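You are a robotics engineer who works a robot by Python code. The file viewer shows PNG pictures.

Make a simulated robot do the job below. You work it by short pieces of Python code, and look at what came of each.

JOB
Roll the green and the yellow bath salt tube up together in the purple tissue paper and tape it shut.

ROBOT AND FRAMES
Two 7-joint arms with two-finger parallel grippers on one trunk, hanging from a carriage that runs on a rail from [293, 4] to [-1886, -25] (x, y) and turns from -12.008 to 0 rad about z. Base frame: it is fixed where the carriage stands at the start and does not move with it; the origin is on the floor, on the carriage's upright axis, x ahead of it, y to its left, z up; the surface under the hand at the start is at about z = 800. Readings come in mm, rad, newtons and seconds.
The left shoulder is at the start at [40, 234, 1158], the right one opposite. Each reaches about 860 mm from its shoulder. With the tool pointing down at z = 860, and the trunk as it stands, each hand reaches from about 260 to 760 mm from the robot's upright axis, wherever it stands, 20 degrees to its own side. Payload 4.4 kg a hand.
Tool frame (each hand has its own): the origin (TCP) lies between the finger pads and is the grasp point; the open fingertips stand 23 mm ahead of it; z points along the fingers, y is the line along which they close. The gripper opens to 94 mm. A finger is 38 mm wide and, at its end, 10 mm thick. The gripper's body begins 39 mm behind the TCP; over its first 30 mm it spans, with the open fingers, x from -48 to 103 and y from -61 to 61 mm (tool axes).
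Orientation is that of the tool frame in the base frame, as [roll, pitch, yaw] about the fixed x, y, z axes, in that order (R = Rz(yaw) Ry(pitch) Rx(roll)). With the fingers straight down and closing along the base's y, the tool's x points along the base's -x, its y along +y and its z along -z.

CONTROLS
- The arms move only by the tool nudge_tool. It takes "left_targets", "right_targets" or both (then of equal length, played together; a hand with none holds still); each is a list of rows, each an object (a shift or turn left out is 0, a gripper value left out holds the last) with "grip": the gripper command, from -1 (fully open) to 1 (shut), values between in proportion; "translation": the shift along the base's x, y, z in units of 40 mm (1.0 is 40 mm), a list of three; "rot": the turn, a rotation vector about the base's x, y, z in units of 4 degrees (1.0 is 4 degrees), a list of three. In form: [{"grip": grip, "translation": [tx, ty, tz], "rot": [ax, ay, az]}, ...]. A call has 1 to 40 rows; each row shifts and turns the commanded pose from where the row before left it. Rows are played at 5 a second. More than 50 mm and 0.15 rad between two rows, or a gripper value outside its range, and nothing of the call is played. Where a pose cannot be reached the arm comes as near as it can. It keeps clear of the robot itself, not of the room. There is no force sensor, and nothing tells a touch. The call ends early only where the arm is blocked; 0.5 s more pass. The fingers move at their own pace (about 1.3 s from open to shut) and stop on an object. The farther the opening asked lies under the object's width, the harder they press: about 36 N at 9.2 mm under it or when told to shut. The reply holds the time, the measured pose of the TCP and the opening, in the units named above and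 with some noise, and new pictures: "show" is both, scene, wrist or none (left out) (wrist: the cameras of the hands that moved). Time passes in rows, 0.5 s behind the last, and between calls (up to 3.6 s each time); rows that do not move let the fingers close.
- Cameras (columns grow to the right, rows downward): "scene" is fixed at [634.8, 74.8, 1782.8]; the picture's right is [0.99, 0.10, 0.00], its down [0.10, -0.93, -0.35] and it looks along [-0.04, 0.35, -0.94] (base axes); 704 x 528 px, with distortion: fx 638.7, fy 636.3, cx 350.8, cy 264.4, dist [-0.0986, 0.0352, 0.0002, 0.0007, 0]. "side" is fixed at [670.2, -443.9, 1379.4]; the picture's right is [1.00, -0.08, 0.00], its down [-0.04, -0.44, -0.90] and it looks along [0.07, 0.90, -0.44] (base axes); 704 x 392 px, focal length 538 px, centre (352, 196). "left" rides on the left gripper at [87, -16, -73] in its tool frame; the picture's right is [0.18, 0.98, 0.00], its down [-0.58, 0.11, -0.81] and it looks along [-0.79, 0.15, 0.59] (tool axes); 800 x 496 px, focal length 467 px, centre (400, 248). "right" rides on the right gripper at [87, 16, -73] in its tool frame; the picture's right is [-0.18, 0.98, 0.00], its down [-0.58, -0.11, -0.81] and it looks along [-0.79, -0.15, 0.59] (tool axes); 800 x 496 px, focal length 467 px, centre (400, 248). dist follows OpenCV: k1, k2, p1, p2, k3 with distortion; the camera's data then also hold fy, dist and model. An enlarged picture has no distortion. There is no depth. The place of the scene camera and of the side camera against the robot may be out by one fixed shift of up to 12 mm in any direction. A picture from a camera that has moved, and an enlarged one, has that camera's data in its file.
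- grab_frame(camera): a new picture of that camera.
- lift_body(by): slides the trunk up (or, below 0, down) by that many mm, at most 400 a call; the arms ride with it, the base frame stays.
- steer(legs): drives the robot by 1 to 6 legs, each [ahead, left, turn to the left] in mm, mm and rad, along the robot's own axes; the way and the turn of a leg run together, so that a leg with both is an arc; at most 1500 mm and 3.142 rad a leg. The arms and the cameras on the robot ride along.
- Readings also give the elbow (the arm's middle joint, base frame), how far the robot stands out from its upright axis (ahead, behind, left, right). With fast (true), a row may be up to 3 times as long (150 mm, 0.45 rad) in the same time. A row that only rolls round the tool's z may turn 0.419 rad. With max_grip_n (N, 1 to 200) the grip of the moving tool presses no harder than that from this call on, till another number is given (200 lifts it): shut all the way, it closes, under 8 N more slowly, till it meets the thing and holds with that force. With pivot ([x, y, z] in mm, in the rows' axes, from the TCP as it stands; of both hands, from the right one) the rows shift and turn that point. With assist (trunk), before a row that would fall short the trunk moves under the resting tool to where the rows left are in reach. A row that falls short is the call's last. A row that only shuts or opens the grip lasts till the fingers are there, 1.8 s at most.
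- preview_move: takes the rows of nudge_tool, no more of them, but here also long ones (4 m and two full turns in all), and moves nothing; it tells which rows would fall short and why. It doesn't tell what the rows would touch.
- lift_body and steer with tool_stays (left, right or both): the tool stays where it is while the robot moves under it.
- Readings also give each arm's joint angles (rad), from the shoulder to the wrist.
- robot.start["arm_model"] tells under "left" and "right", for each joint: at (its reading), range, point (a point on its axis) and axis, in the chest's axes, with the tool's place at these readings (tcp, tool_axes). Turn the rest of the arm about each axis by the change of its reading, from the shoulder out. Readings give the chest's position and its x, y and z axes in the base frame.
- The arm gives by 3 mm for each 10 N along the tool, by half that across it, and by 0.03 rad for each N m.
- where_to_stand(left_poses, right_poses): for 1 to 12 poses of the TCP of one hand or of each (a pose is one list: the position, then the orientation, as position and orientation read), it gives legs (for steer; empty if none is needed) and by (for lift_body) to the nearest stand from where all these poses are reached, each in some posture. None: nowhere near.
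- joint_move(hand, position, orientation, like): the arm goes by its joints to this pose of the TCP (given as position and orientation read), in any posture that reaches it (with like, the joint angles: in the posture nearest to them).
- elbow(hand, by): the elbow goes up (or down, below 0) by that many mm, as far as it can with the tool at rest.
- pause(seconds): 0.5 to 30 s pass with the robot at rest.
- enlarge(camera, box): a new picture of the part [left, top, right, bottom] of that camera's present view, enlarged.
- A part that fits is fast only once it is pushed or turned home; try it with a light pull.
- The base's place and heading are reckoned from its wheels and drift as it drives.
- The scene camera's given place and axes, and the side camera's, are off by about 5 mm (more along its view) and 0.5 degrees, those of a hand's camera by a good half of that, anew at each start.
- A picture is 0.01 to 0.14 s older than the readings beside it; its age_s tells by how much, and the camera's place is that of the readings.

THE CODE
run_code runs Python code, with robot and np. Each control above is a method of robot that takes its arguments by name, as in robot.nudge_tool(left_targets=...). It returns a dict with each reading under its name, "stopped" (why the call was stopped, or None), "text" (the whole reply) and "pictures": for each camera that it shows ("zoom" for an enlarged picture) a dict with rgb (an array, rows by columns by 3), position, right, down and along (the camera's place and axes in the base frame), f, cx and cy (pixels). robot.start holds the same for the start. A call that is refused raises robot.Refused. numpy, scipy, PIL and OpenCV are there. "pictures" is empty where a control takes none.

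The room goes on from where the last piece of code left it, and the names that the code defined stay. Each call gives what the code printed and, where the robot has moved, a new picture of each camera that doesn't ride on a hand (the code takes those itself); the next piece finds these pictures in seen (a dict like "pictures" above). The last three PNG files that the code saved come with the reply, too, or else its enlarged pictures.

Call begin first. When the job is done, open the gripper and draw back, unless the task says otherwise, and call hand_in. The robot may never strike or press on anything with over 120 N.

Request:
begin()

```text
The code runs in /workdir/runs/start0.
t: 0.0
left_position: [356.7, 422.4, 1111.9]
left_orientation: [-3.141, 0.0, 3.141]
left_finger_gap: 94.0
left_joint angles: [-0.049, 1.876, 0.216, 2.164, 1.915, -1.532, 0.628]
left_elbow: [75.2, 592.9, 1273.7]
right_position: [582.2, 72.1, 1089.6]
right_orientation: [-3.141, 0.0, -3.142]
right_finger_gap: 93.9
right_joint angles: [1.662, -0.002, -1.428, 1.108, -1.553, 1.738, -2.025]
right_elbow: [412.1, -202.3, 1194.6]
trunk travel left (down, up): [-375.0, 395.0]
robot x, y, heading: [-1.6, -1.1, 0.005]
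stands out: [633.0, 94.0, 670.0, 293.0]
chest position: [-0.2, 1.1, 1158.9]
chest axes: [[1.0, 0.0, 0.0], [0.0, 1.0, 0.0], [0.0, 0.0, 1.0]]
at 0 s; pictures: scene, side
```

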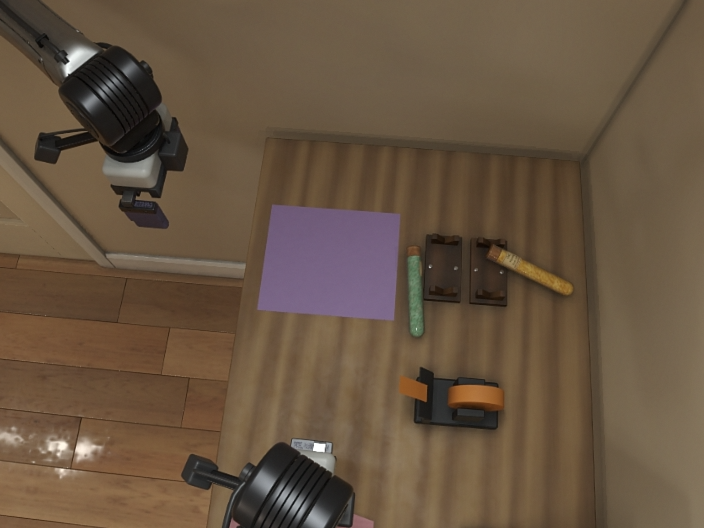

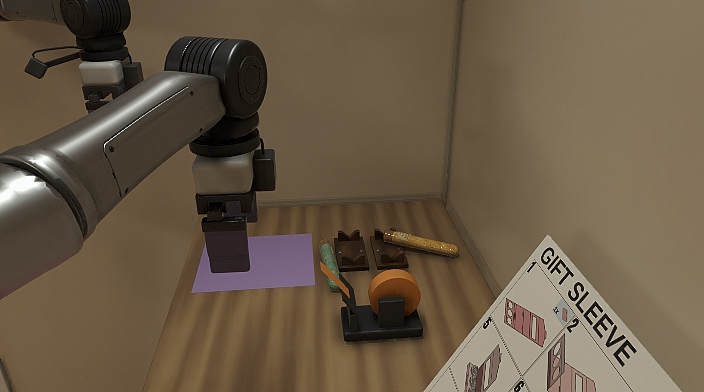

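```python
print(robot.start.keys())
print(robot.start['arm_model'])
from PIL import Image
def save(p,name):
    Image.fromarray(np.asarray(p['rgb']).astype(np.uint8)).save(name)
r=robot.enlarge(camera='scene',box=[380,200,600,365]); save(r['pictures']['zoom'],'a.png'); Z1=r['pictures']['zoom']
print({k:v for k,v in Z1.items() if k!='rgb'},Z1['rgb'].shape)
r=robot.enlarge(camera='scene',box=[380,340,540,460]); save(r['pictures']['zoom'],'b.png'); Z2=r['pictures']['zoom']
r=robot.enlarge(camera='side',box=[290,210,480,350]); save(r['pictures']['zoom'],'c.png'); Z3=r['pictures']['zoom']
```

```text
dict_keys(['stopped', 'text', 't', 'left_position', 'left_orientation', 'left_finger_gap', 'left_joint angles', 'left_elbow', 'right_position', 'right_orientation', 'right_finger_gap', 'right_joint angles', 'right_elbow', 'trunk travel left (down, up)', 'robot x, y, heading', 'stands out', 'chest position', 'chest axes', 'pictures', 'arm_model'])
{'left': {'at': [-0.04835, 1.87553, 0.21607, 2.16508, 1.91393, -1.53292, 0.62884], 'range': [[-1.15192, 2.96706], [-0.40143, 2.56563], [-2.56563, 2.56563], [0.03491, 2.51327], [-2.86234, 2.86234], [-2.00713, 2.00713], [-3.00197, 3.00197]], 'point': [[40.0, 161.4, 0.0], [40.0, 234.4, 0.0], [41.6, 341.5, 33.7], [76.3, 589.6, 117.2], [178.1, 552.0, 123.8], [357.0, 422.0, 115.4], [357.0, 422.0, 60.4]], 'axis': [[0.0, -1.0, 0.0], [0.9988, 0.0, -0.0484], [-0.0145, -0.9539, -0.2998], [0.169, 0.2931, -0.941], [-0.8084, 0.5874, 0.0378], [-0.5878, -0.809, -0.0002], [-0.0002, -0.0001, 1.0]], 'slides': [False, False, False, False, False, False, False], 'tcp': [357.1, 422.0, -46.6], 'tool_axes': [[-1.0, -0.0005, -0.0002], [-0.0005, 1.0, 0.0001], [0.0002, 0.0001, -1.0]]}, 'right': {'at': [1.66103, -0.0014, -1.42803, 1.10741, -1.55317, 1.73852, -2.02493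], 'range': [[-1.15192, 2.96706], [-0.40143, 2.56563], [-2.56563, 2.56563], [0.03491, 2.51327], [-2.86234, 2.86234], [-2.00713, 2.00713], [-3.00197, 3.00197]], 'point': [[40.0, -161.4, 0.0], [40.0, -234.3, 0.0], [151.9, -234.2, 10.1], [412.5, -202.9, 38.2], [485.6, -124.4, 56.1], [581.4, 71.7, 93.1], [581.4, 71.7, 38.1]], 'axis': [[0.0, -1.0, 0.0], [0.0901, 0.0, -0.9959], [0.9959, 0.0013, 0.0901], [-0.0889, -0.1423, 0.9858], [0.4325, 0.8861, 0.167], [-0.8987, 0.4386, 0.0001], [0.0, 0.0001, -1.0]], 'slides': [False, False, False, False, False, False, False], 'tcp': [581.4, 71.7, -68.9], 'tool_axes': [[-1.0, -0.0001, 0.0], [-0.0001, 1.0, 0.0001], [0.0, 0.0001, -1.0]]}}
{'position': array([ 634.8,   74.8, 1782.8]), 'right': array([0.9948, 0.1022, 0.    ]), 'down': array([ 0.0956, -0.9302, -0.3543]), 'along': array([-0.0362,  0.3525, -0.9351]), 'f': 1991.4, 'cx': -88.4, 'cy': 204.6, 'age_s': 0.097} (525, 704, 3)
at 0 s; pictures: a.png, b.png, c.png
```

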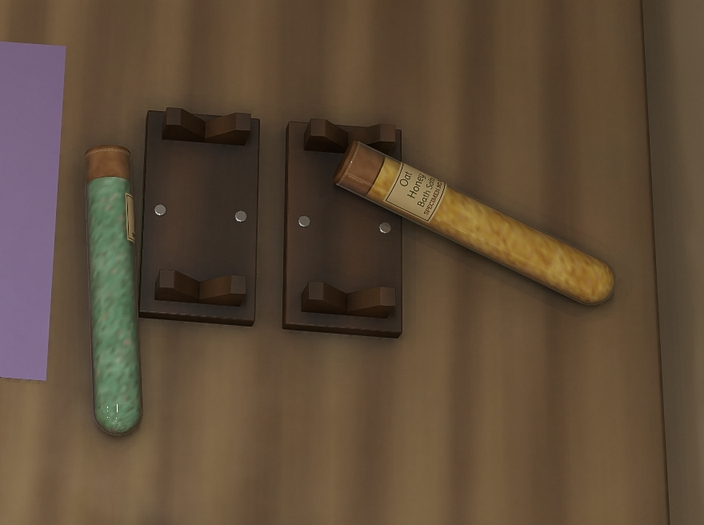

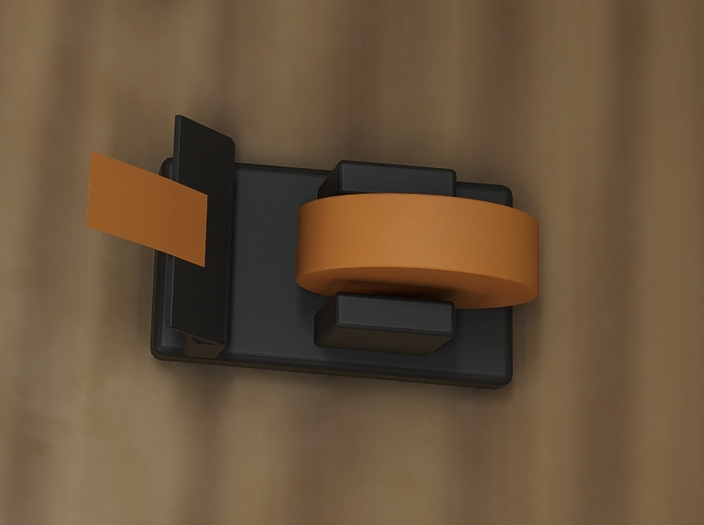

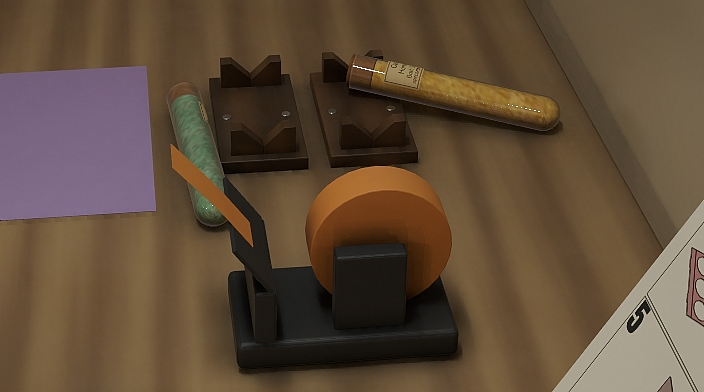

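```python
r=robot.grab_frame(camera='left'); save(r['pictures']['left'],'a.png')
r=robot.grab_frame(camera='right'); save(r['pictures']['right'],'b.png');print({k:v for k,v in r['pictures']['right'].items() if k!='rgb'})
r=robot.enlarge(camera='side',box=[420,220,704,392]); save(r['pictures']['zoom'],'c.png')
print({k:v for k,v in robot.start['pictures']['scene'].items() if k!='rgb'})
print({k:v for k,v in robot.start['pictures']['side'].items() if k!='rgb'})
```

```text
{'position': array([ 494.1,   88.7, 1162.4]), 'right': array([1.853e-01, 9.826e-01, 2.000e-04]), 'down': array([ 0.5813, -0.1098,  0.8062]), 'along': array([ 0.7922, -0.1493, -0.5917]), 'f': 467.1, 'cx': 400.0, 'cy': 248.0, 'age_s': 0.101}
{'position': array([ 634.8,   74.8, 1782.8]), 'right': array([0.9948, 0.1022, 0.    ]), 'down': array([ 0.0956, -0.9302, -0.3543]), 'along': array([-0.0362,  0.3525, -0.9351]), 'f': 638.7, 'cx': 350.8, 'cy': 264.4, 'fy': 636.3, 'dist': array([-0.0986,  0.0352,  0.0002,  0.0007,  0.    ]), 'model': 'radial', 'age_s': 0.097}
{'position': array([ 670.2, -443.9, 1379.4]), 'right': array([ 0.9965, -0.083 ,  0.    ]), 'down': array([-0.0362, -0.4352, -0.8996]), 'along': array([ 0.0747,  0.8965, -0.4367]), 'f': 538.5, 'cx': 352.0, 'cy': 196.0, 'age_s': 0.076}
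at 0 s; pictures: a.png, b.png, c.png
```

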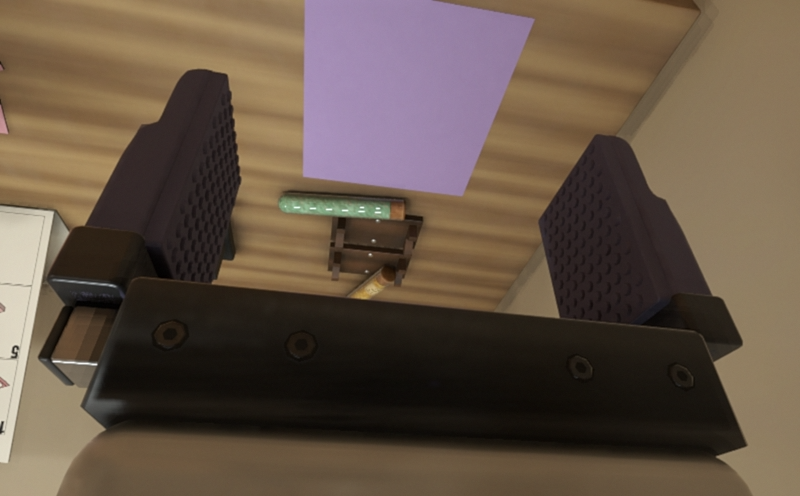

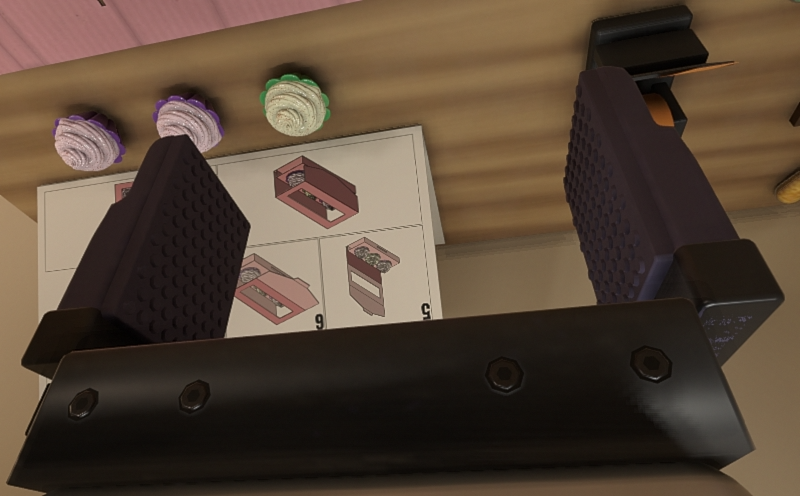

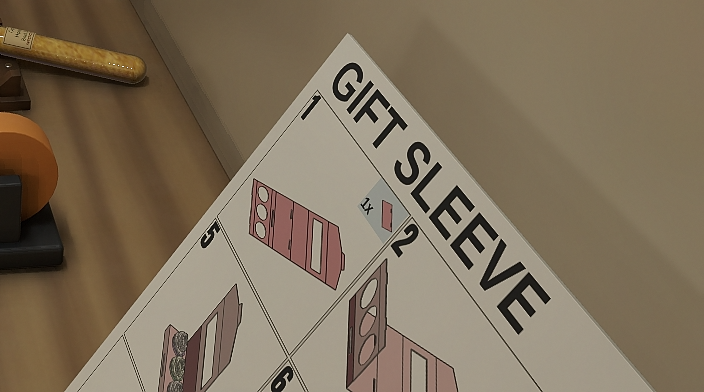

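```python
import cv2
from scipy.spatial.transform import Rotation as Rot
np.set_printoptions(precision=1,suppress=True,linewidth=160)
def ray(p,u,v):
    if 'dist' in p and p.get('dist') is not None:
        K=np.array([[p['f'],0,p['cx']],[0,p.get('fy',p['f']),p['cy']],[0,0,1]])
        x,y=cv2.undistortPoints(np.array([[[u,v]]],float),K,np.array(p['dist']))[0,0]
    else:
        x=(u-p['cx'])/p['f']; y=(v-p['cy'])/p['f']
    d=np.array(p['along'])+x*np.array(p['right'])+y*np.array(p['down'])
    return np.array(p['position'],float),d/np.linalg.norm(d)
def onz(p,u,v,z=800):
    o,d=ray(p,u,v); return o+d*(z-o[2])/d[2]
def tri(*obs):
    A=np.zeros((3,3));b=np.zeros(3);R=[]
    for p,u,v in obs:
        o,d=ray(p,u,v);M=np.eye(3)-np.outer(d,d);A+=M;b+=M@o;R.append((o,M))
    x=np.linalg.solve(A,b)
    return x,[round(float(np.linalg.norm(M@(x-o))),1) for o,M in R]
def proj(p,X):
    X=np.array(X,float)-p['position']
    c=np.array([X@p['right'],X@p['down'],X@p['along']])
    x,y=c[0]/c[2],c[1]/c[2]
    if p.get('dist') is not None:
        k1,k2,p1,p2,k3=p['dist'];r2=x*x+y*y;k=1+k1*r2+k2*r2*r2+k3*r2**3
        x,y=x*k+2*p1*x*y+p2*(r2+2*x*x),y*k+p1*(r2+2*y*y)+2*p2*x*y
    return np.array([p['cx']+p['f']*x,p['cy']+p.get('fy',p['f'])*y])
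S0=robot.start['pictures']['scene'];D0=robot.start['pictures']['side']
L0=robot.grab_frame(camera='left')['pictures']['left']
R0=robot.grab_frame(camera='right')['pictures']['right']
for n,(u,v) in dict(TL=(272,205),TR=(400,213),BR=(394,320),BL=(258,310)).items(): print(n,onz(S0,u,v))
print('side',onz(D0,313,233),onz(D0,314,285),onz(D0,192,292))
print('left',onz(L0,534,18),onz(L0,464,195),onz(L0,304,176))
print(tri((S0,400,213),(D0,313,233),(L0,464,195)),tri((S0,394,320),(D0,314,285),(L0,304,176)))
print('tape',tri((Z2,92,152),(Z3,171,144)),tri((Z2,87,226),(Z3,172,167)),tri((Z2,205,267),(Z3,252,246)),tri((Z2,207,195),(Z3,249,221)))
print('green',onz(Z1,108,150,812),onz(Z1,118,434,812),onz(Z1,88,250,812),onz(Z1,137,250,812))
print('yellow',tri((Z1,348,163),(Z3,352,72)),tri((Z1,612,290),(Z3,560,116)))
print('table',onz(S0,266,137),onz(S0,581,161),onz(S0,207,527),onz(S0,595,527))
```

```text
TL [451.5 540.  800. ]
TR [670.3 547.1 800. ]
BR [675.  357.7 800. ]
BL [456.5 351.8 800. ]
side [670.2 570.3 800. ] [668.6 378.  800. ] [449.1 374.7 800. ]
left [446.1 552.1 800. ] [664.3 558.4 800. ] [667.7 368.4 800. ]
(array([668.5, 554.8, 801.6]), [7.9, 6.5, 5.7]) (array([670.6, 364.6, 802.4]), [8.5, 6.1, 5.3])
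tape (array([681.7, 242. , 938.2]), [2.0, 2.0]) (array([681.7, 218.8, 938.9]), [2.2, 2.2]) (array([723.8, 218.6, 886.1]), [2.5, 2.5]) (array([723.5, 242.2, 885.5]), [2.1, 2.1])
green [697.  481.9 812. ] [712.3 329.4 812. ] [690.5 425.1 812. ] [715.7 427.7 812. ]
yellow (array([814.8, 474.7, 842. ]), [2.3, 2.3]) (array([952. , 424.6, 829.3]), [1.6, 1.6])
table [420.5 673.5 800. ] [984.3 683.9 800. ] [431.   17.6 800. ] [993.   72.7 800. ]
at 0 s; pictures: none, as the robot has not moved
```

```python
import time
print('baseboard',onz(S0,107,268,0),onz(S0,244,278,0),onz(S0,0,255,0))
print('pink',onz(S0,374,521),onz(S0,230,519))
def Rm(o): return Rot.from_euler('xyz',o).as_matrix()
def eul(R): return Rot.from_matrix(R).as_euler('xyz').tolist()
for poses in ([[560,458,825,np.pi,0,np.pi]],[[560,458,825,np.pi,0,np.pi/2]],[[560,250,825,np.pi,0,np.pi/2]]):
    try: print(robot.where_to_stand(right_poses=poses)['text'])
    except Exception as e: print(e)
for poses in ([[885,450,835,np.pi,0,np.pi/2]],[[885,450,835,np.pi,0,-np.pi/2]],[[700,400,825,np.pi,0,np.pi/2]],[[700,400,825,np.pi,0,-np.pi/2]]):
    try: print(robot.where_to_stand(left_poses=poses)['text'])
    except Exception as e: print(e)
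r=robot.enlarge(camera='scene',box=[240,190,420,330]); save(r['pictures']['zoom'],'a.png')
r=robot.enlarge(camera='side',box=[180,220,330,304]); save(r['pictures']['zoom'],'b.png')
r=robot.enlarge(camera='right',box=[560,0,800,150]); save(r['pictures']['zoom'],'c.png')
```

```text
baseboard [-166.3  660.     0. ] [254.6 671.3  -0. ] [-516.7  667.1    0. ]
pink [670.8  52.3 800. ] [462.6  32.5 800. ]
legs: [[0.0, 0.0, 1.571]]
by: 0.0
legs: [[0.0, 0.0, 1.571]]
by: 0.0
legs: [[287.3, 3.7, 0.0]]
by: 0.0
legs: [[287.3, 3.7, 0.0], [0.0, 0.0, -0.262]]
by: -100.0
legs: [[287.3, 3.7, 0.0], [0.0, 0.0, -0.262]]
by: -100.0
legs: [[154.8, 2.0, 0.0]]
by: 0.0
legs: [[154.8, 2.0, 0.0]]
by: 0.0
at 0 s; pictures: scene, side, a.png, b.png, c.png
```

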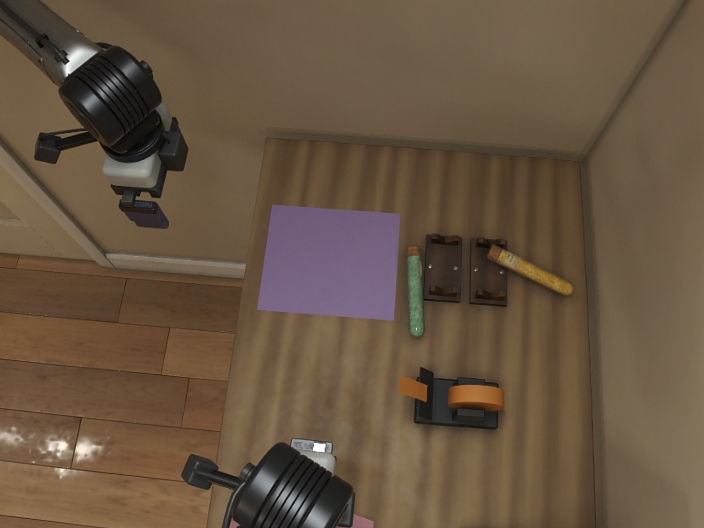

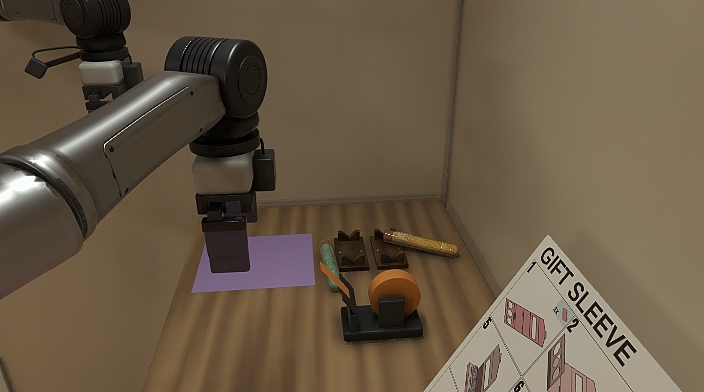

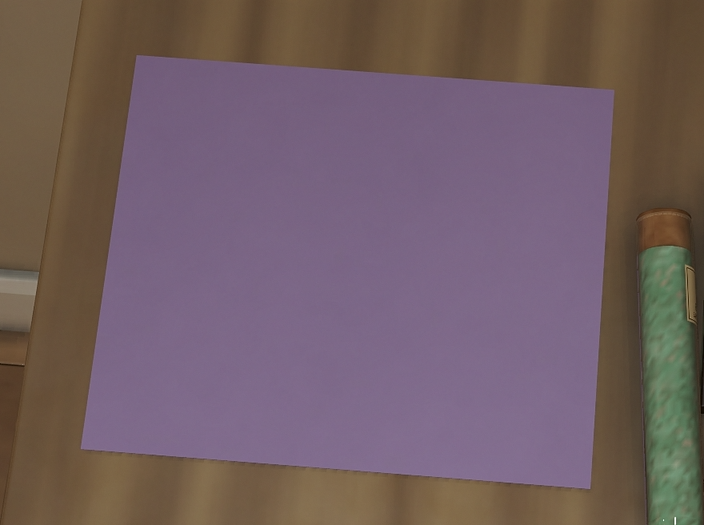

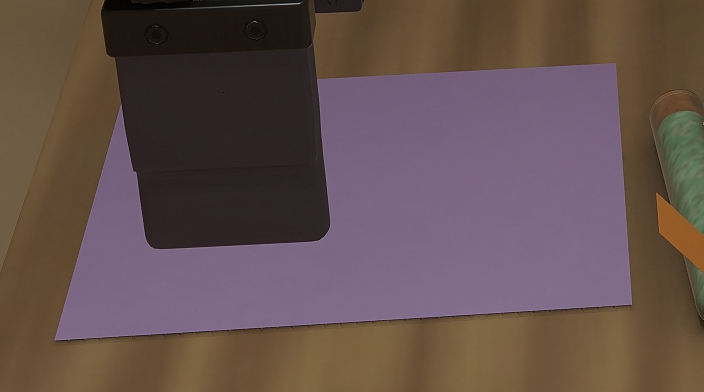

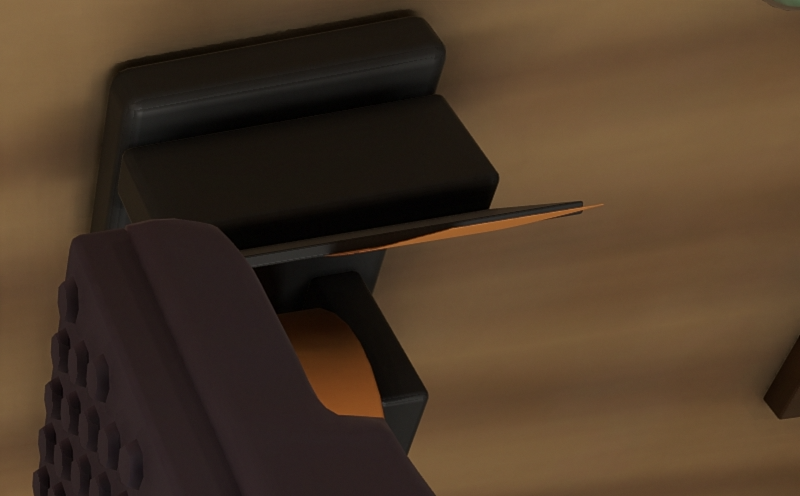

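```python
r=robot.enlarge(camera='side',box=[186,262,266,306]); save(r['pictures']['zoom'],'a.png')
r=robot.enlarge(camera='left',box=[280,80,480,230]); save(r['pictures']['zoom'],'b.png')
r=robot.enlarge(camera='side',box=[305,255,425,345]); save(r['pictures']['zoom'],'c.png');Z4=r['pictures']['zoom']
```

```text
at 0 s; pictures: a.png, b.png, c.png
```

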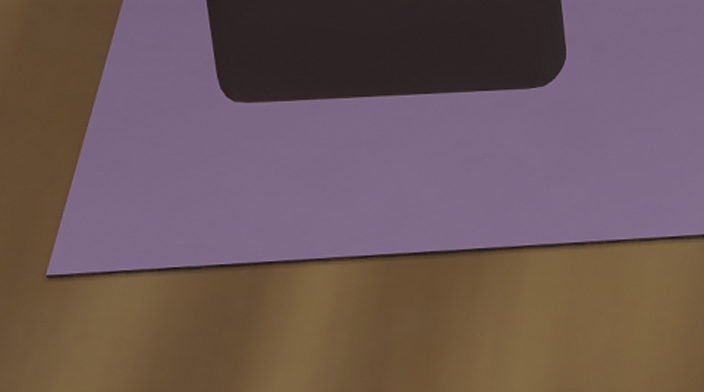

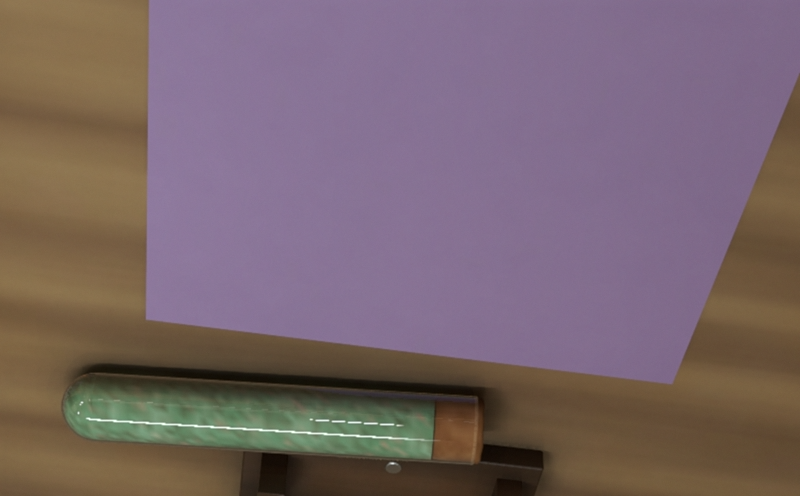

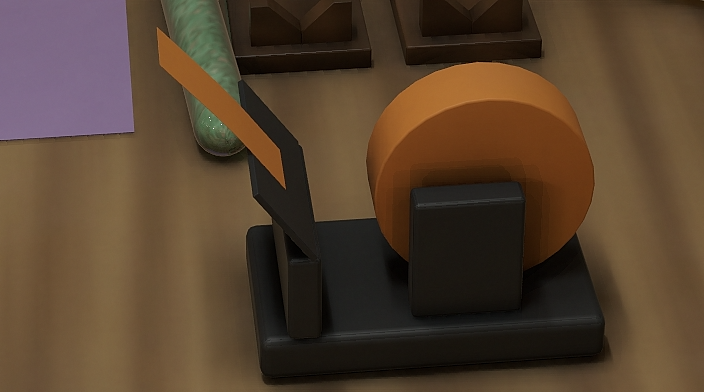

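```python
AM=robot.start['arm_model']
ST={k:v for k,v in robot.start.items()}
def upd(r):
    for k,v in r.items():
        if k not in('pictures',): ST[k]=v
    return r
def P(h): return np.array(ST[h+'_position'],float)
def RR(h): return Rm(ST[h+'_orientation'])
def Q(h): return np.array(ST[h+'_joint angles'],float)
def chest(): return np.array(ST['chest position'],float),np.array(ST['chest axes'],float).T
def fk(h,q,ch=None):
    m=AM[h];R=np.eye(3);t=np.zeros(3);pts=[];axs=[]
    for i in range(7):
        a=np.array(m['axis'][i]);a=a/np.linalg.norm(a);p=np.array(m['point'][i])
        pts.append(R@p+t);axs.append(R@a)
        Ri=Rot.from_rotvec(a*(q[i]-m['at'][i])).as_matrix()
        t=t+R@(p-Ri@p);R=R@Ri
    c,C=ch if ch is not None else chest()
    return c+C@(R@np.array(m['tcp'])+t),C@R@np.array(m['tool_axes']).T,np.array([c+C@p for p in pts]),np.array([C@a for a in axs])
def down(yaw): return Rm([np.pi,0,yaw])
def rv(v): return Rot.from_rotvec(v).as_matrix()
def Ry(d): return rv([0,np.radians(d),0])
def Rx(d): return rv([np.radians(d),0,0])
def Rz(d): return rv([0,0,np.radians(d)])
CMD={h:[P(h),RR(h)] for h in('left','right')}
GR={'left':-1.0,'right':-1.0}
def g_of(gap): return float(np.clip(1-2*gap/94.0,-1,1))
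def mkrows(h,way,step=25,rstep=6):
    # way: list of (pos,R,grip) ; None keeps
    p0,R0=CMD[h][0].copy(),CMD[h][1].copy();rows=[];g=GR[h]
    for w in way:
        p1=p0 if w[0] is None else np.array(w[0],float);R1=R0 if len(w)<2 or w[1] is None else w[1]
        if len(w)>2 and w[2] is not None: g=w[2]
        d=p1-p0;v=Rot.from_matrix(R1@R0.T).as_rotvec()
        n=max(1,int(np.ceil(np.linalg.norm(d)/step-1e-6)),int(np.ceil(np.degrees(np.linalg.norm(v))/rstep-1e-6)))
        for i in range(n): rows.append({'grip':float(g),'translation':(d/n/40).tolist(),'rot':(np.degrees(v)/n/4).tolist()})
        p0,R0=p1,R1
    return rows,p0,R0,g
def stat(h=None):
    for k in ([h] if h else ['left','right']):
        print(k,'p',P(k),'err',P(k)-CMD[k][0],'rerr',np.degrees(Rot.from_matrix(RR(k)@CMD[k][1].T).as_rotvec()),'gap',ST[k+'_finger_gap'],'q',np.round(Q(k),2).tolist(),'elb',ST[k+'_elbow'])
def move(h,way,step=25,rstep=6,quiet=False,**kw):
    rows,p1,R1,g=mkrows(h,way,step,rstep)
    for i in range(0,len(rows),40):
        r=upd(robot.nudge_tool(**{h+'_targets':rows[i:i+40]},**kw))
        if r['stopped']:
            print('STOPPED',r['stopped']);print(r['text']);CMD[h]=[P(h),RR(h)];GR[h]=g
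            raise RuntimeError('stopped')
    CMD[h]=[p1,R1];GR[h]=g
    if not quiet: stat(h)
    return r
def prev(h,way,step=25,rstep=6):
    rows=mkrows(h,way,step,rstep)[0]
    if len(rows)>40: rows=mkrows(h,way,1000,170)[0]
    print(robot.preview_move(**{h+'_targets':rows})['text'])
def grab(c,name=None):
    r=robot.grab_frame(camera=c);p=r['pictures'][c]
    if name: save(p,name)
    return p
def zoom(c,box,name=None):
    r=robot.enlarge(camera=c,box=[int(b) for b in box]);p=r['pictures']['zoom']
    if name: save(p,name)
    return p
for h in('left','right'):
    f=fk(h,Q(h));print(f[0],P(h),f[2][3])
prev('left',[([430,440,1000],down(np.pi))])
r=move('left',[([430,430,1020],down(np.pi))]);print(r['text'])
L1=grab('left','a.png')
```

```text
[ 357.1  423.1 1112.3] [ 356.7  422.4 1111.9] [  76.2  590.6 1276.2]
[ 580.9   73.3 1090.5] [ 582.2   72.1 1089.6] [ 412.2 -201.6 1197.5]
every row is in reach
left p [ 429.7  429.6 1021.2] err [-0.3 -0.4  1.2] rerr [-0.   0.1 -0. ] gap 94.0 q [-0.53, 2.03, 0.32, 1.98, 1.85, -1.2, 0.55] elb [156.5, 565.3, 1293.7]
t: 1.5
left_position: [429.7, 429.6, 1021.2]
left_orientation: [-3.141, -0.002, 3.141]
left_finger_gap: 94.0
left_joint angles: [-0.527, 2.032, 0.321, 1.983, 1.852, -1.196, 0.553]
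left_elbow: [156.5, 565.3, 1293.7]
right_position: [582.1, 72.2, 1089.6]
right_orientation: [-3.141, 0.0, -3.142]
right_finger_gap: 93.9
right_joint angles: [1.662, -0.002, -1.428, 1.107, -1.553, 1.738, -2.025]
right_elbow: [412.1, -202.3, 1194.6]
left joints allow a turn about the tool's z of: [3.491, -2.793]
trunk travel left (down, up): [-375.0, 395.0]
robot x, y, heading: [-1.6, -1.1, 0.005]
stands out: [633.0, 94.0, 648.0, 292.0]
chest position: [-0.3, 1.1, 1158.9]
chest axes: [[1.0, 0.0, -0.0001], [0.0, 1.0, 0.0], [0.0001, 0.0, 1.0]]
at 2 s; pictures: scene, side, a.png
```

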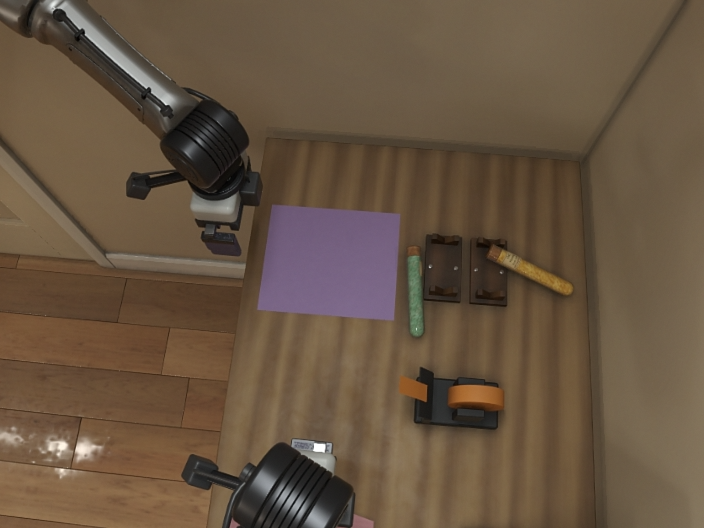

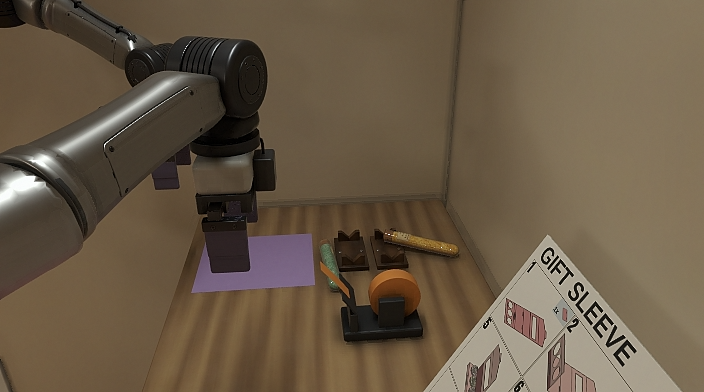

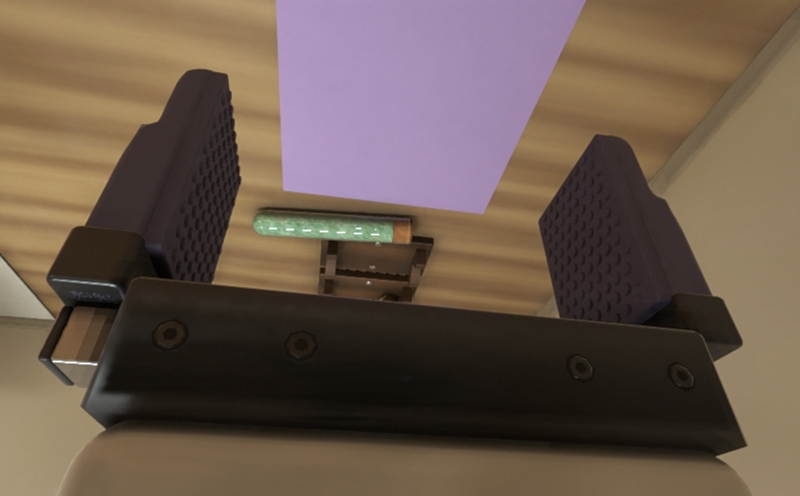

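```python
r=upd(robot.elbow(hand='left',by=60));print(r['text'])
r=upd(robot.steer(legs=[[0,0,0.04]]));print(r['text'])
CMD={h:[P(h),RR(h)] for h in('left','right')}
```

```text
t: 2.4
left_position: [429.7, 429.4, 1021.5]
left_orientation: [-3.141, 0.0, 3.141]
left_finger_gap: 94.0
left_joint angles: [-0.447, 2.236, 0.086, 1.986, 2.021, -0.972, 0.459]
left_elbow: [168.0, 524.9, 1353.4]
right_position: [582.3, 72.0, 1089.7]
right_orientation: [-3.141, 0.0, -3.142]
right_finger_gap: 93.9
right_joint angles: [1.66, -0.002, -1.428, 1.108, -1.553, 1.738, -2.025]
right_elbow: [412.1, -202.3, 1194.6]
trunk travel left (down, up): [-375.0, 395.0]
robot x, y, heading: [-1.6, -1.1, 0.005]
stands out: [633.0, 94.0, 609.0, 293.0]
chest position: [-0.1, 1.1, 1159.2]
chest axes: [[1.0, 0.0, 0.0001], [0.0, 1.0, -0.0001], [-0.0001, 0.0001, 1.0]]
t: 3.3
left_position: [411.6, 446.9, 1022.0]
left_orientation: [3.141, 0.0, -3.098]
left_finger_gap: 94.0
left_joint angles: [-0.447, 2.234, 0.087, 1.986, 2.019, -0.974, 0.459]
left_elbow: [143.9, 534.3, 1356.2]
right_position: [578.0, 94.9, 1090.0]
right_orientation: [-3.14, 0.001, -3.101]
right_finger_gap: 93.9
right_joint angles: [1.66, -0.002, -1.428, 1.107, -1.553, 1.738, -2.025]
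right_elbow: [424.1, -187.7, 1198.4]
trunk travel left (down, up): [-375.0, 395.0]
robot x, y, heading: [-1.8, 1.9, 0.04]
stands out: [633.0, 94.0, 610.0, 293.0]
chest position: [-0.0, 0.7, 1159.2]
chest axes: [[0.9992, 0.0408, 0.0002], [-0.0408, 0.9992, -0.0004], [-0.0002, 0.0004, 1.0]]
at 3 s; pictures: scene, side
```

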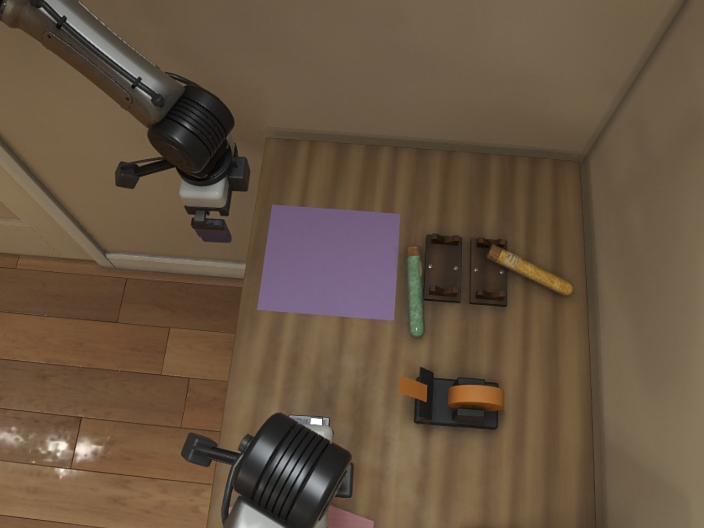

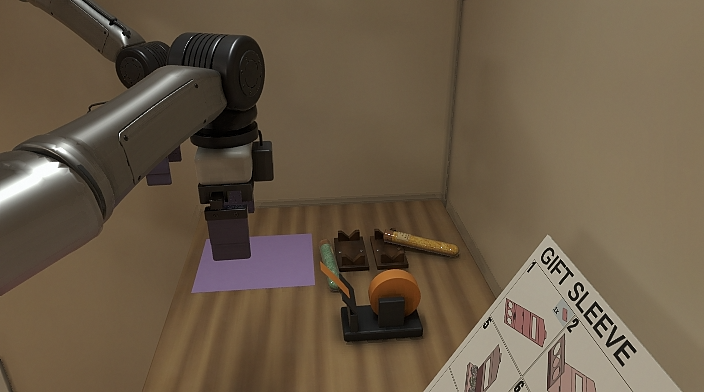

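```python
prev('right',[([400,-60,1100],down(np.pi))])
r=move('right',[([400,-60,1100],down(np.pi))]);print(ST['stands out'])
R1=grab('right','a.png')
```

```text
every row is in reach
right p [ 399.9  -59.6 1097.6] err [-0.1  0.4 -2.4] rerr [0.3 0.  0.5] gap 93.9 q [1.7, 0.54, -1.4, 2.1, -1.36, 1.71, -1.51] elb [390.7, -385.0, 1207.2]
[485.0, 94.0, 610.0, 467.0]
at 6 s; pictures: scene, side, a.png
```

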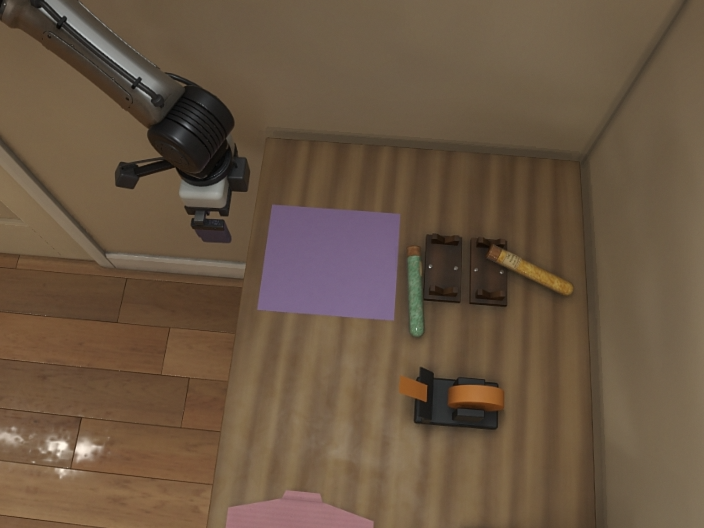

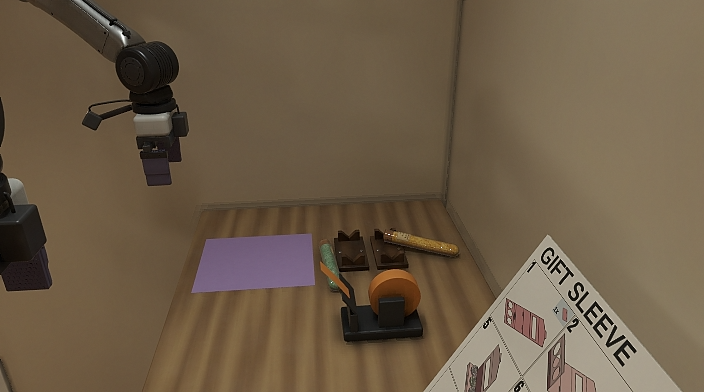

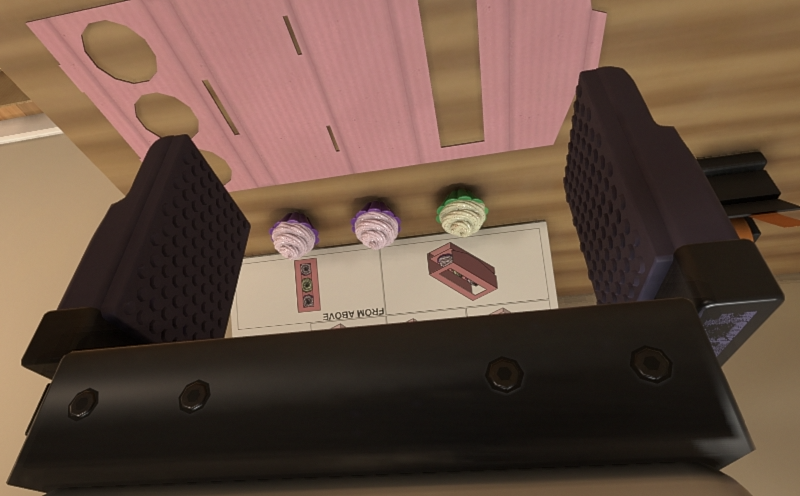

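```python
def sync():
    for h in('left','right'): CMD[h]=[P(h),RR(h)]
r=upd(robot.steer(legs=[[100,0,0]]));sync();print(r['stopped'],ST['robot x, y, heading'],ST['chest position'],ST['chest axes'],ST['stands out'])
prev('left',[([520,300,900],down(np.pi/2),1)])
r=move('left',[([520,300,900],down(np.pi/2),1)]);print(ST['stands out'])
L1=grab('left','a.png')
```

```text
None [99.6, -1.2, 0.038] [98.8, 1.2, 1158.5] [[0.9992, 0.0389, -0.0003], [-0.0389, 0.9992, -0.0001], [0.0003, 0.0001, 1.0]] [485.0, 94.0, 610.0, 467.0]
every row is in reach
left p [519.8 301.6 899.1] err [-0.2  1.6 -0.9] rerr [ 0.1  0.  -0.3] gap 0.1 q [-0.99, 2.43, 0.44, 2.09, 1.66, -0.76, -0.52] elb [378.8, 482.1, 1299.3]
[486.0, 94.0, 550.0, 467.0]
at 11 s; pictures: scene, side, a.png
```

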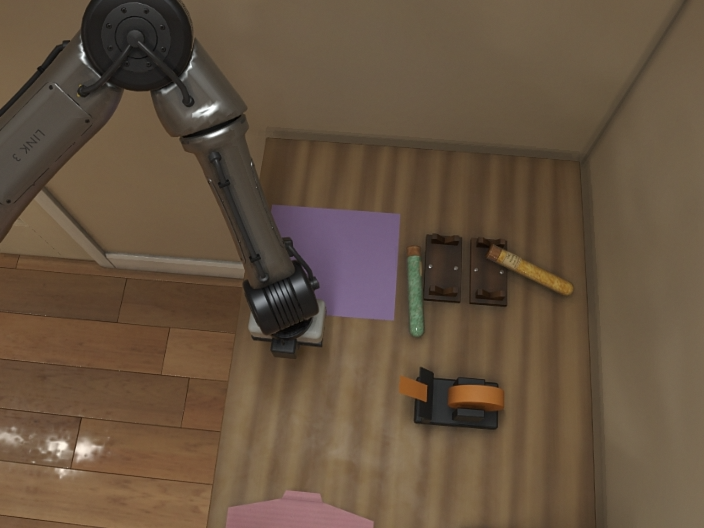

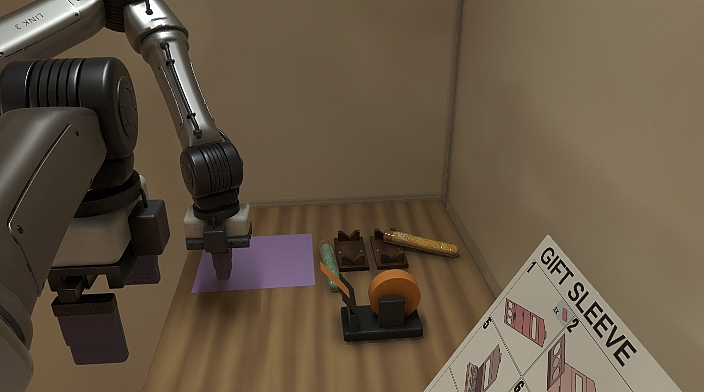

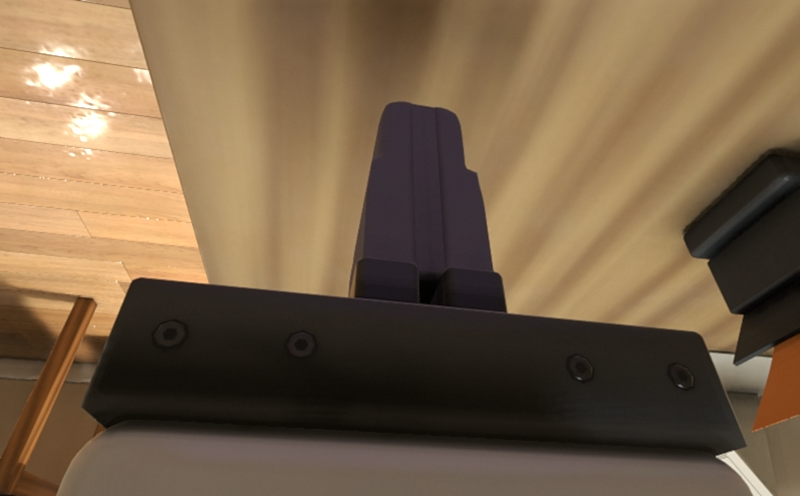

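```python
r=upd(robot.elbow(hand='left',by=-70));print(Q('left').round(2).tolist(),ST['left_elbow'],ST['stands out'])
CMD['left'][0]=P('left')
move('left',[([520,300,836],down(np.pi/2))])
for z in np.arange(832,817,-1.5):
    move('left',[([520,300,z],)],quiet=True);e=P('left')[2]-z
    print(z,P('left'),round(e,2),ST['chest position'][2])
    if e>2.2: break
```

```text
[-1.14, 2.26, 0.7, 2.09, 1.55, -0.98, -0.51] [361.2, 519.2, 1243.1] [485.0, 94.0, 593.0, 467.0]
left p [521.1 300.3 834.9] err [ 1.1  0.3 -1.1] rerr [-0.1 -0.  -0.2] gap 0.1 q [-1.16, 2.47, 0.45, 2.02, 1.52, -0.67, -0.43] elb [410.1, 472.0, 1252.6]
832.0 [520.3 300.  831.1] -0.9 1159.4
830.5 [521.  299.4 828.6] -1.9 1159.7
829.0 [521.1 300.2 828.6] -0.4 1157.9
827.5 [520.9 300.  827.2] -0.3 1157.9
826.0 [520.7 300.4 826.2] 0.2 1159.1
824.5 [521.2 299.2 824.2] -0.3 1159.3
823.0 [521.  299.1 822.7] -0.3 1159.3
821.5 [521.  299.1 822.7] 1.2 1160.2
820.0 [520.9 299.1 822.7] 2.7 1160.0
at 18 s; pictures: scene, side
```

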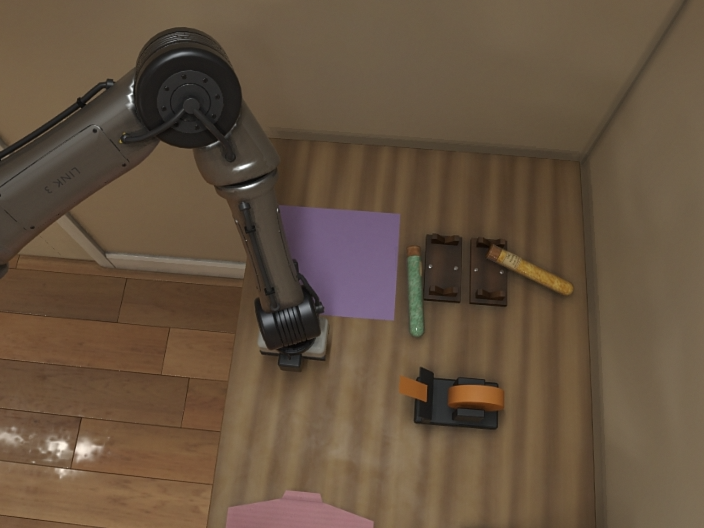

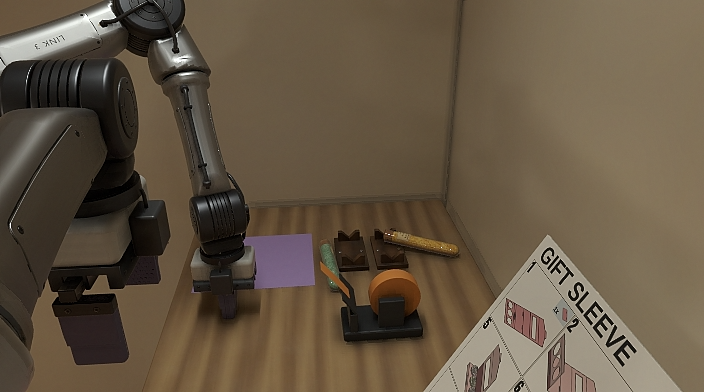

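```python
move('left',[([520,300,930],)])
from scipy.optimize import least_squares
RNG=np.array(AM['left']['range'])
def ik(h,p,R,q0,ch=None,w=0.0,qref=None):
    p=np.array(p,float);qref=q0 if qref is None else qref
    def f(q):
        a,b,_,_=fk(h,q,ch)
        return np.r_[(a-p),200*Rot.from_matrix(b@R.T).as_rotvec(),(w+0.05)*(q-qref)]
    s=least_squares(f,np.clip(q0,RNG[:,0]+0.011,RNG[:,1]-0.011),bounds=(RNG[:,0]+0.01,RNG[:,1]-0.01),max_nfev=60)
    return s.x,np.linalg.norm(s.fun[:6])
def margin(q): return float(np.min(np.minimum(q-RNG[:,0],RNG[:,1]-q)))
def sols(h,p,R,ch=None,n=40,top=10,seed=0):
    rg=np.random.default_rng(seed);out=[]
    for i in range(n):
        q,e=ik(h,p,R,rg.uniform(RNG[:,0],RNG[:,1]),ch)
        if e<1: out.append((margin(q),q,fk(h,q,ch)[2][3]))
    out.sort(key=lambda t:-t[0])
    for m,q,e in out[:top]: print(round(m,2),np.round(q,2).tolist(),e)
    return out
t=time.time();o=sols('left',[520,400,830],down(np.pi/2),n=60,top=25);print(time.time()-t)
```

```text
left p [519.5 299.2 929. ] err [-0.5 -0.8 -1. ] rerr [-0.  -0.1 -0.2] gap 0.1 q [-0.93, 2.4, 0.48, 2.11, 1.71, -0.83, -0.56] elb [364.8, 492.0, 1305.6]
0.59 [1.35, 1.2, -1.79, 1.92, -1.81, 1.2, 2.31] [ 277.8  580.9 1116.6]
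0.45 [0.56, 1.1, -0.79, 1.92, -2.0, 1.55, 2.19] [ 238.5  565.4 1010.3]
0.4 [0.49, 1.06, -0.68, 1.92, -2.03, 1.61, 2.16] [234.3 558.9 994.2]
0.38 [0.46, 1.04, -0.64, 1.92, -2.05, 1.63, 2.15] [232.6 555.9 987.5]
0.36 [0.44, 1.03, -0.61, 1.92, 1.08, -1.65, -1.0] [231.3 553.  981.5]
0.3 [0.39, 0.98, -0.51, 1.92, -2.1, 1.7, 2.11] [227.8 544.1 964.7]
0.3 [0.38, 0.97, -0.5, 1.92, -2.11, 1.71, 2.11] [227.3 542.5 962.1]
0.28 [1.73, 1.12, -2.29, 1.92, 1.43, -1.01, -0.79] [ 304.7  570.8 1169.1]
0.26 [0.35, 0.94, -0.44, 1.92, 1.0, -1.75, -1.06] [225.2 535.2 950.2]
0.24 [1.75, 1.11, -2.32, 1.92, -1.71, 0.99, 2.36] [ 307.   569.5 1173.1]
0.21 [0.32, 0.89, -0.38, 1.92, 0.97, -1.79, -1.09] [223.4 526.3 937.4]
0.18 [1.8, 1.09, -2.38, 1.92, -1.69, 0.96, 2.36] [ 311.7  566.5 1181.1]
0.14 [1.82, 1.07, -2.42, 1.92, 1.46, -0.94, -0.78] [ 314.7  564.5 1186.1]
0.08 [1.76, -0.32, 2.33, 1.92, 1.64, 0.86, -0.02] [ 494.5  154.9 1206.7]
0.08 [1.76, -0.33, 2.32, 1.92, 1.64, 0.86, -0.02] [ 494.3  153.6 1205.3]
0.07 [-1.08, 2.32, 0.28, 1.92, -1.5, 0.61, 2.37] [ 366.   514.5 1256.7]
0.07 [1.87, -0.2, 2.5, 1.92, 1.53, 0.67, -0.03] [ 494.3  196.2 1246.3]
0.07 [1.88, -0.2, 2.5, 1.92, 1.53, 0.67, -0.03] [ 494.2  197.  1246.9]
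0.06 [-1.03, 2.51, 0.09, 1.92, -1.31, 0.41, 2.3] [ 398.8  468.1 1287.9]
0.05 [0.24, 0.71, -0.16, 1.92, -2.34, 1.96, 1.91] [220.9 481.9 888.5]
0.05 [1.72, -0.36, 2.27, 1.92, 1.67, 0.91, -0.02] [ 493.2  143.8 1193.2]
0.04 [-1.11, 2.27, 0.35, 1.92, -1.54, 0.68, 2.38] [ 355.1  527.4 1244. ]
0.04 [0.24, 0.7, -0.16, 1.92, -2.35, 1.96, 1.91] [220.9 480.3 887.2]
0.01 [0.67, -0.39, 0.93, 1.92, 2.33, 1.95, 0.43] [370.  127.5 891.6]
0.01 [1.91, -0.15, 2.56, 1.92, 1.49, 0.6, -0.02] [ 492.5  213.6 1259.1]
8.653114318847656
at 19 s; pictures: scene, side
```

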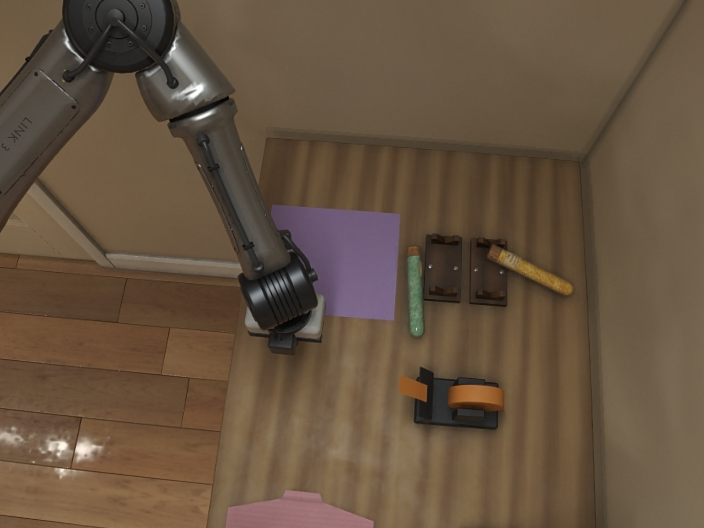

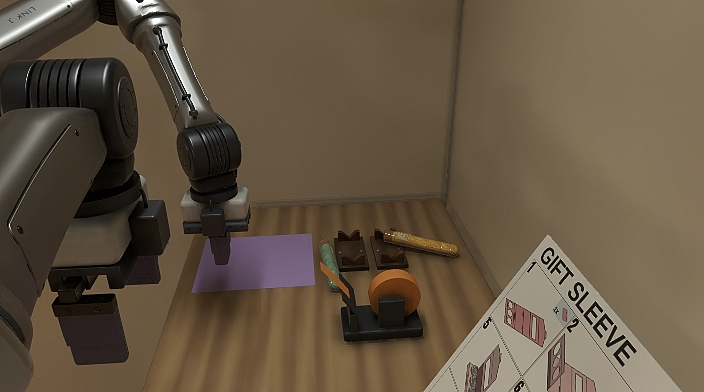

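```python
r=upd(robot.lift_body(by=-130,tool_stays='both'));print(r['stopped'],ST['chest position'],ST['stands out']);stat()
sync()
move('left',[([530,430,860],down(np.pi/2))]);print(ST['stands out'])
move('left',[([530,430,828],)],step=10)
for z in (825,823.5,822.3):
    move('left',[([530,430,z],)])
L1=grab('left','a.png')
move('left',[([520,410,822.3],)],step=5)
L2=grab('left','b.png')
zoom('side',[170,190,370,320],'c.png');
```

```text
None [98.9, 1.4, 1030.7] [487.0, 94.0, 579.0, 454.0]
left p [519.6 300.3 929.8] err [-0.4  0.3 -0.2] rerr [-0.  -0.1 -0.2] gap 0.1 q [-0.66, 2.33, 0.58, 2.12, 1.98, -1.1, -0.71] elb [303.8, 505.1, 1225.0]
right p [ 501.1  -59.1 1099.5] err [1.9 0.1 1.1] rerr [ 0.1 -0.   0.1] gap 93.9 q [1.9, 0.48, -1.27, 1.92, -1.12, 1.87, -1.54] elb [477.6, -366.0, 1152.4]
left p [531.6 429.3 858. ] err [ 1.6 -0.7 -2. ] rerr [-0.3 -0.1  0.3] gap 0.1 q [-0.71, 2.09, 0.4, 1.96, 1.83, -1.09, -1.0] elb [267.4, 559.2, 1162.5]
[504.0, 94.0, 636.0, 454.0]
left p [530.9 430.5 826.5] err [ 0.9  0.5 -1.5] rerr [-0.2 -0.1  0.3] gap 0.1 q [-0.78, 2.1, 0.39, 1.95, 1.78, -1.02, -0.98] elb [277.3, 560.9, 1150.1]
left p [529.4 430.5 826.9] err [-0.6  0.5  1.9] rerr [-0.2 -0.1  0.3] gap 0.1 q [-0.79, 2.1, 0.39, 1.95, 1.78, -1.02, -0.98] elb [279.0, 559.9, 1150.5]
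left p [529.4 430.6 826.7] err [-0.6  0.6  3.2] rerr [-0.2 -0.2  0.3] gap 0.1 q [-0.79, 2.1, 0.39, 1.95, 1.78, -1.02, -0.98] elb [279.0, 559.9, 1150.5]
left p [529.6 430.7 826.6] err [-0.4  0.7  4.3] rerr [-0.2 -0.2  0.2] gap 0.1 q [-0.79, 2.1, 0.39, 1.95, 1.78, -1.02, -0.98] elb [279.0, 559.9, 1150.5]
left p [522.  411.  823.9] err [2.  1.  1.6] rerr [ 0.  -0.1  0.4] gap 0.1 q [-0.78, 2.12, 0.39, 2.01, 1.75, -1.0, -0.9] elb [284.0, 558.9, 1153.9]
at 27 s; pictures: scene, side, a.png, b.png, c.png
```

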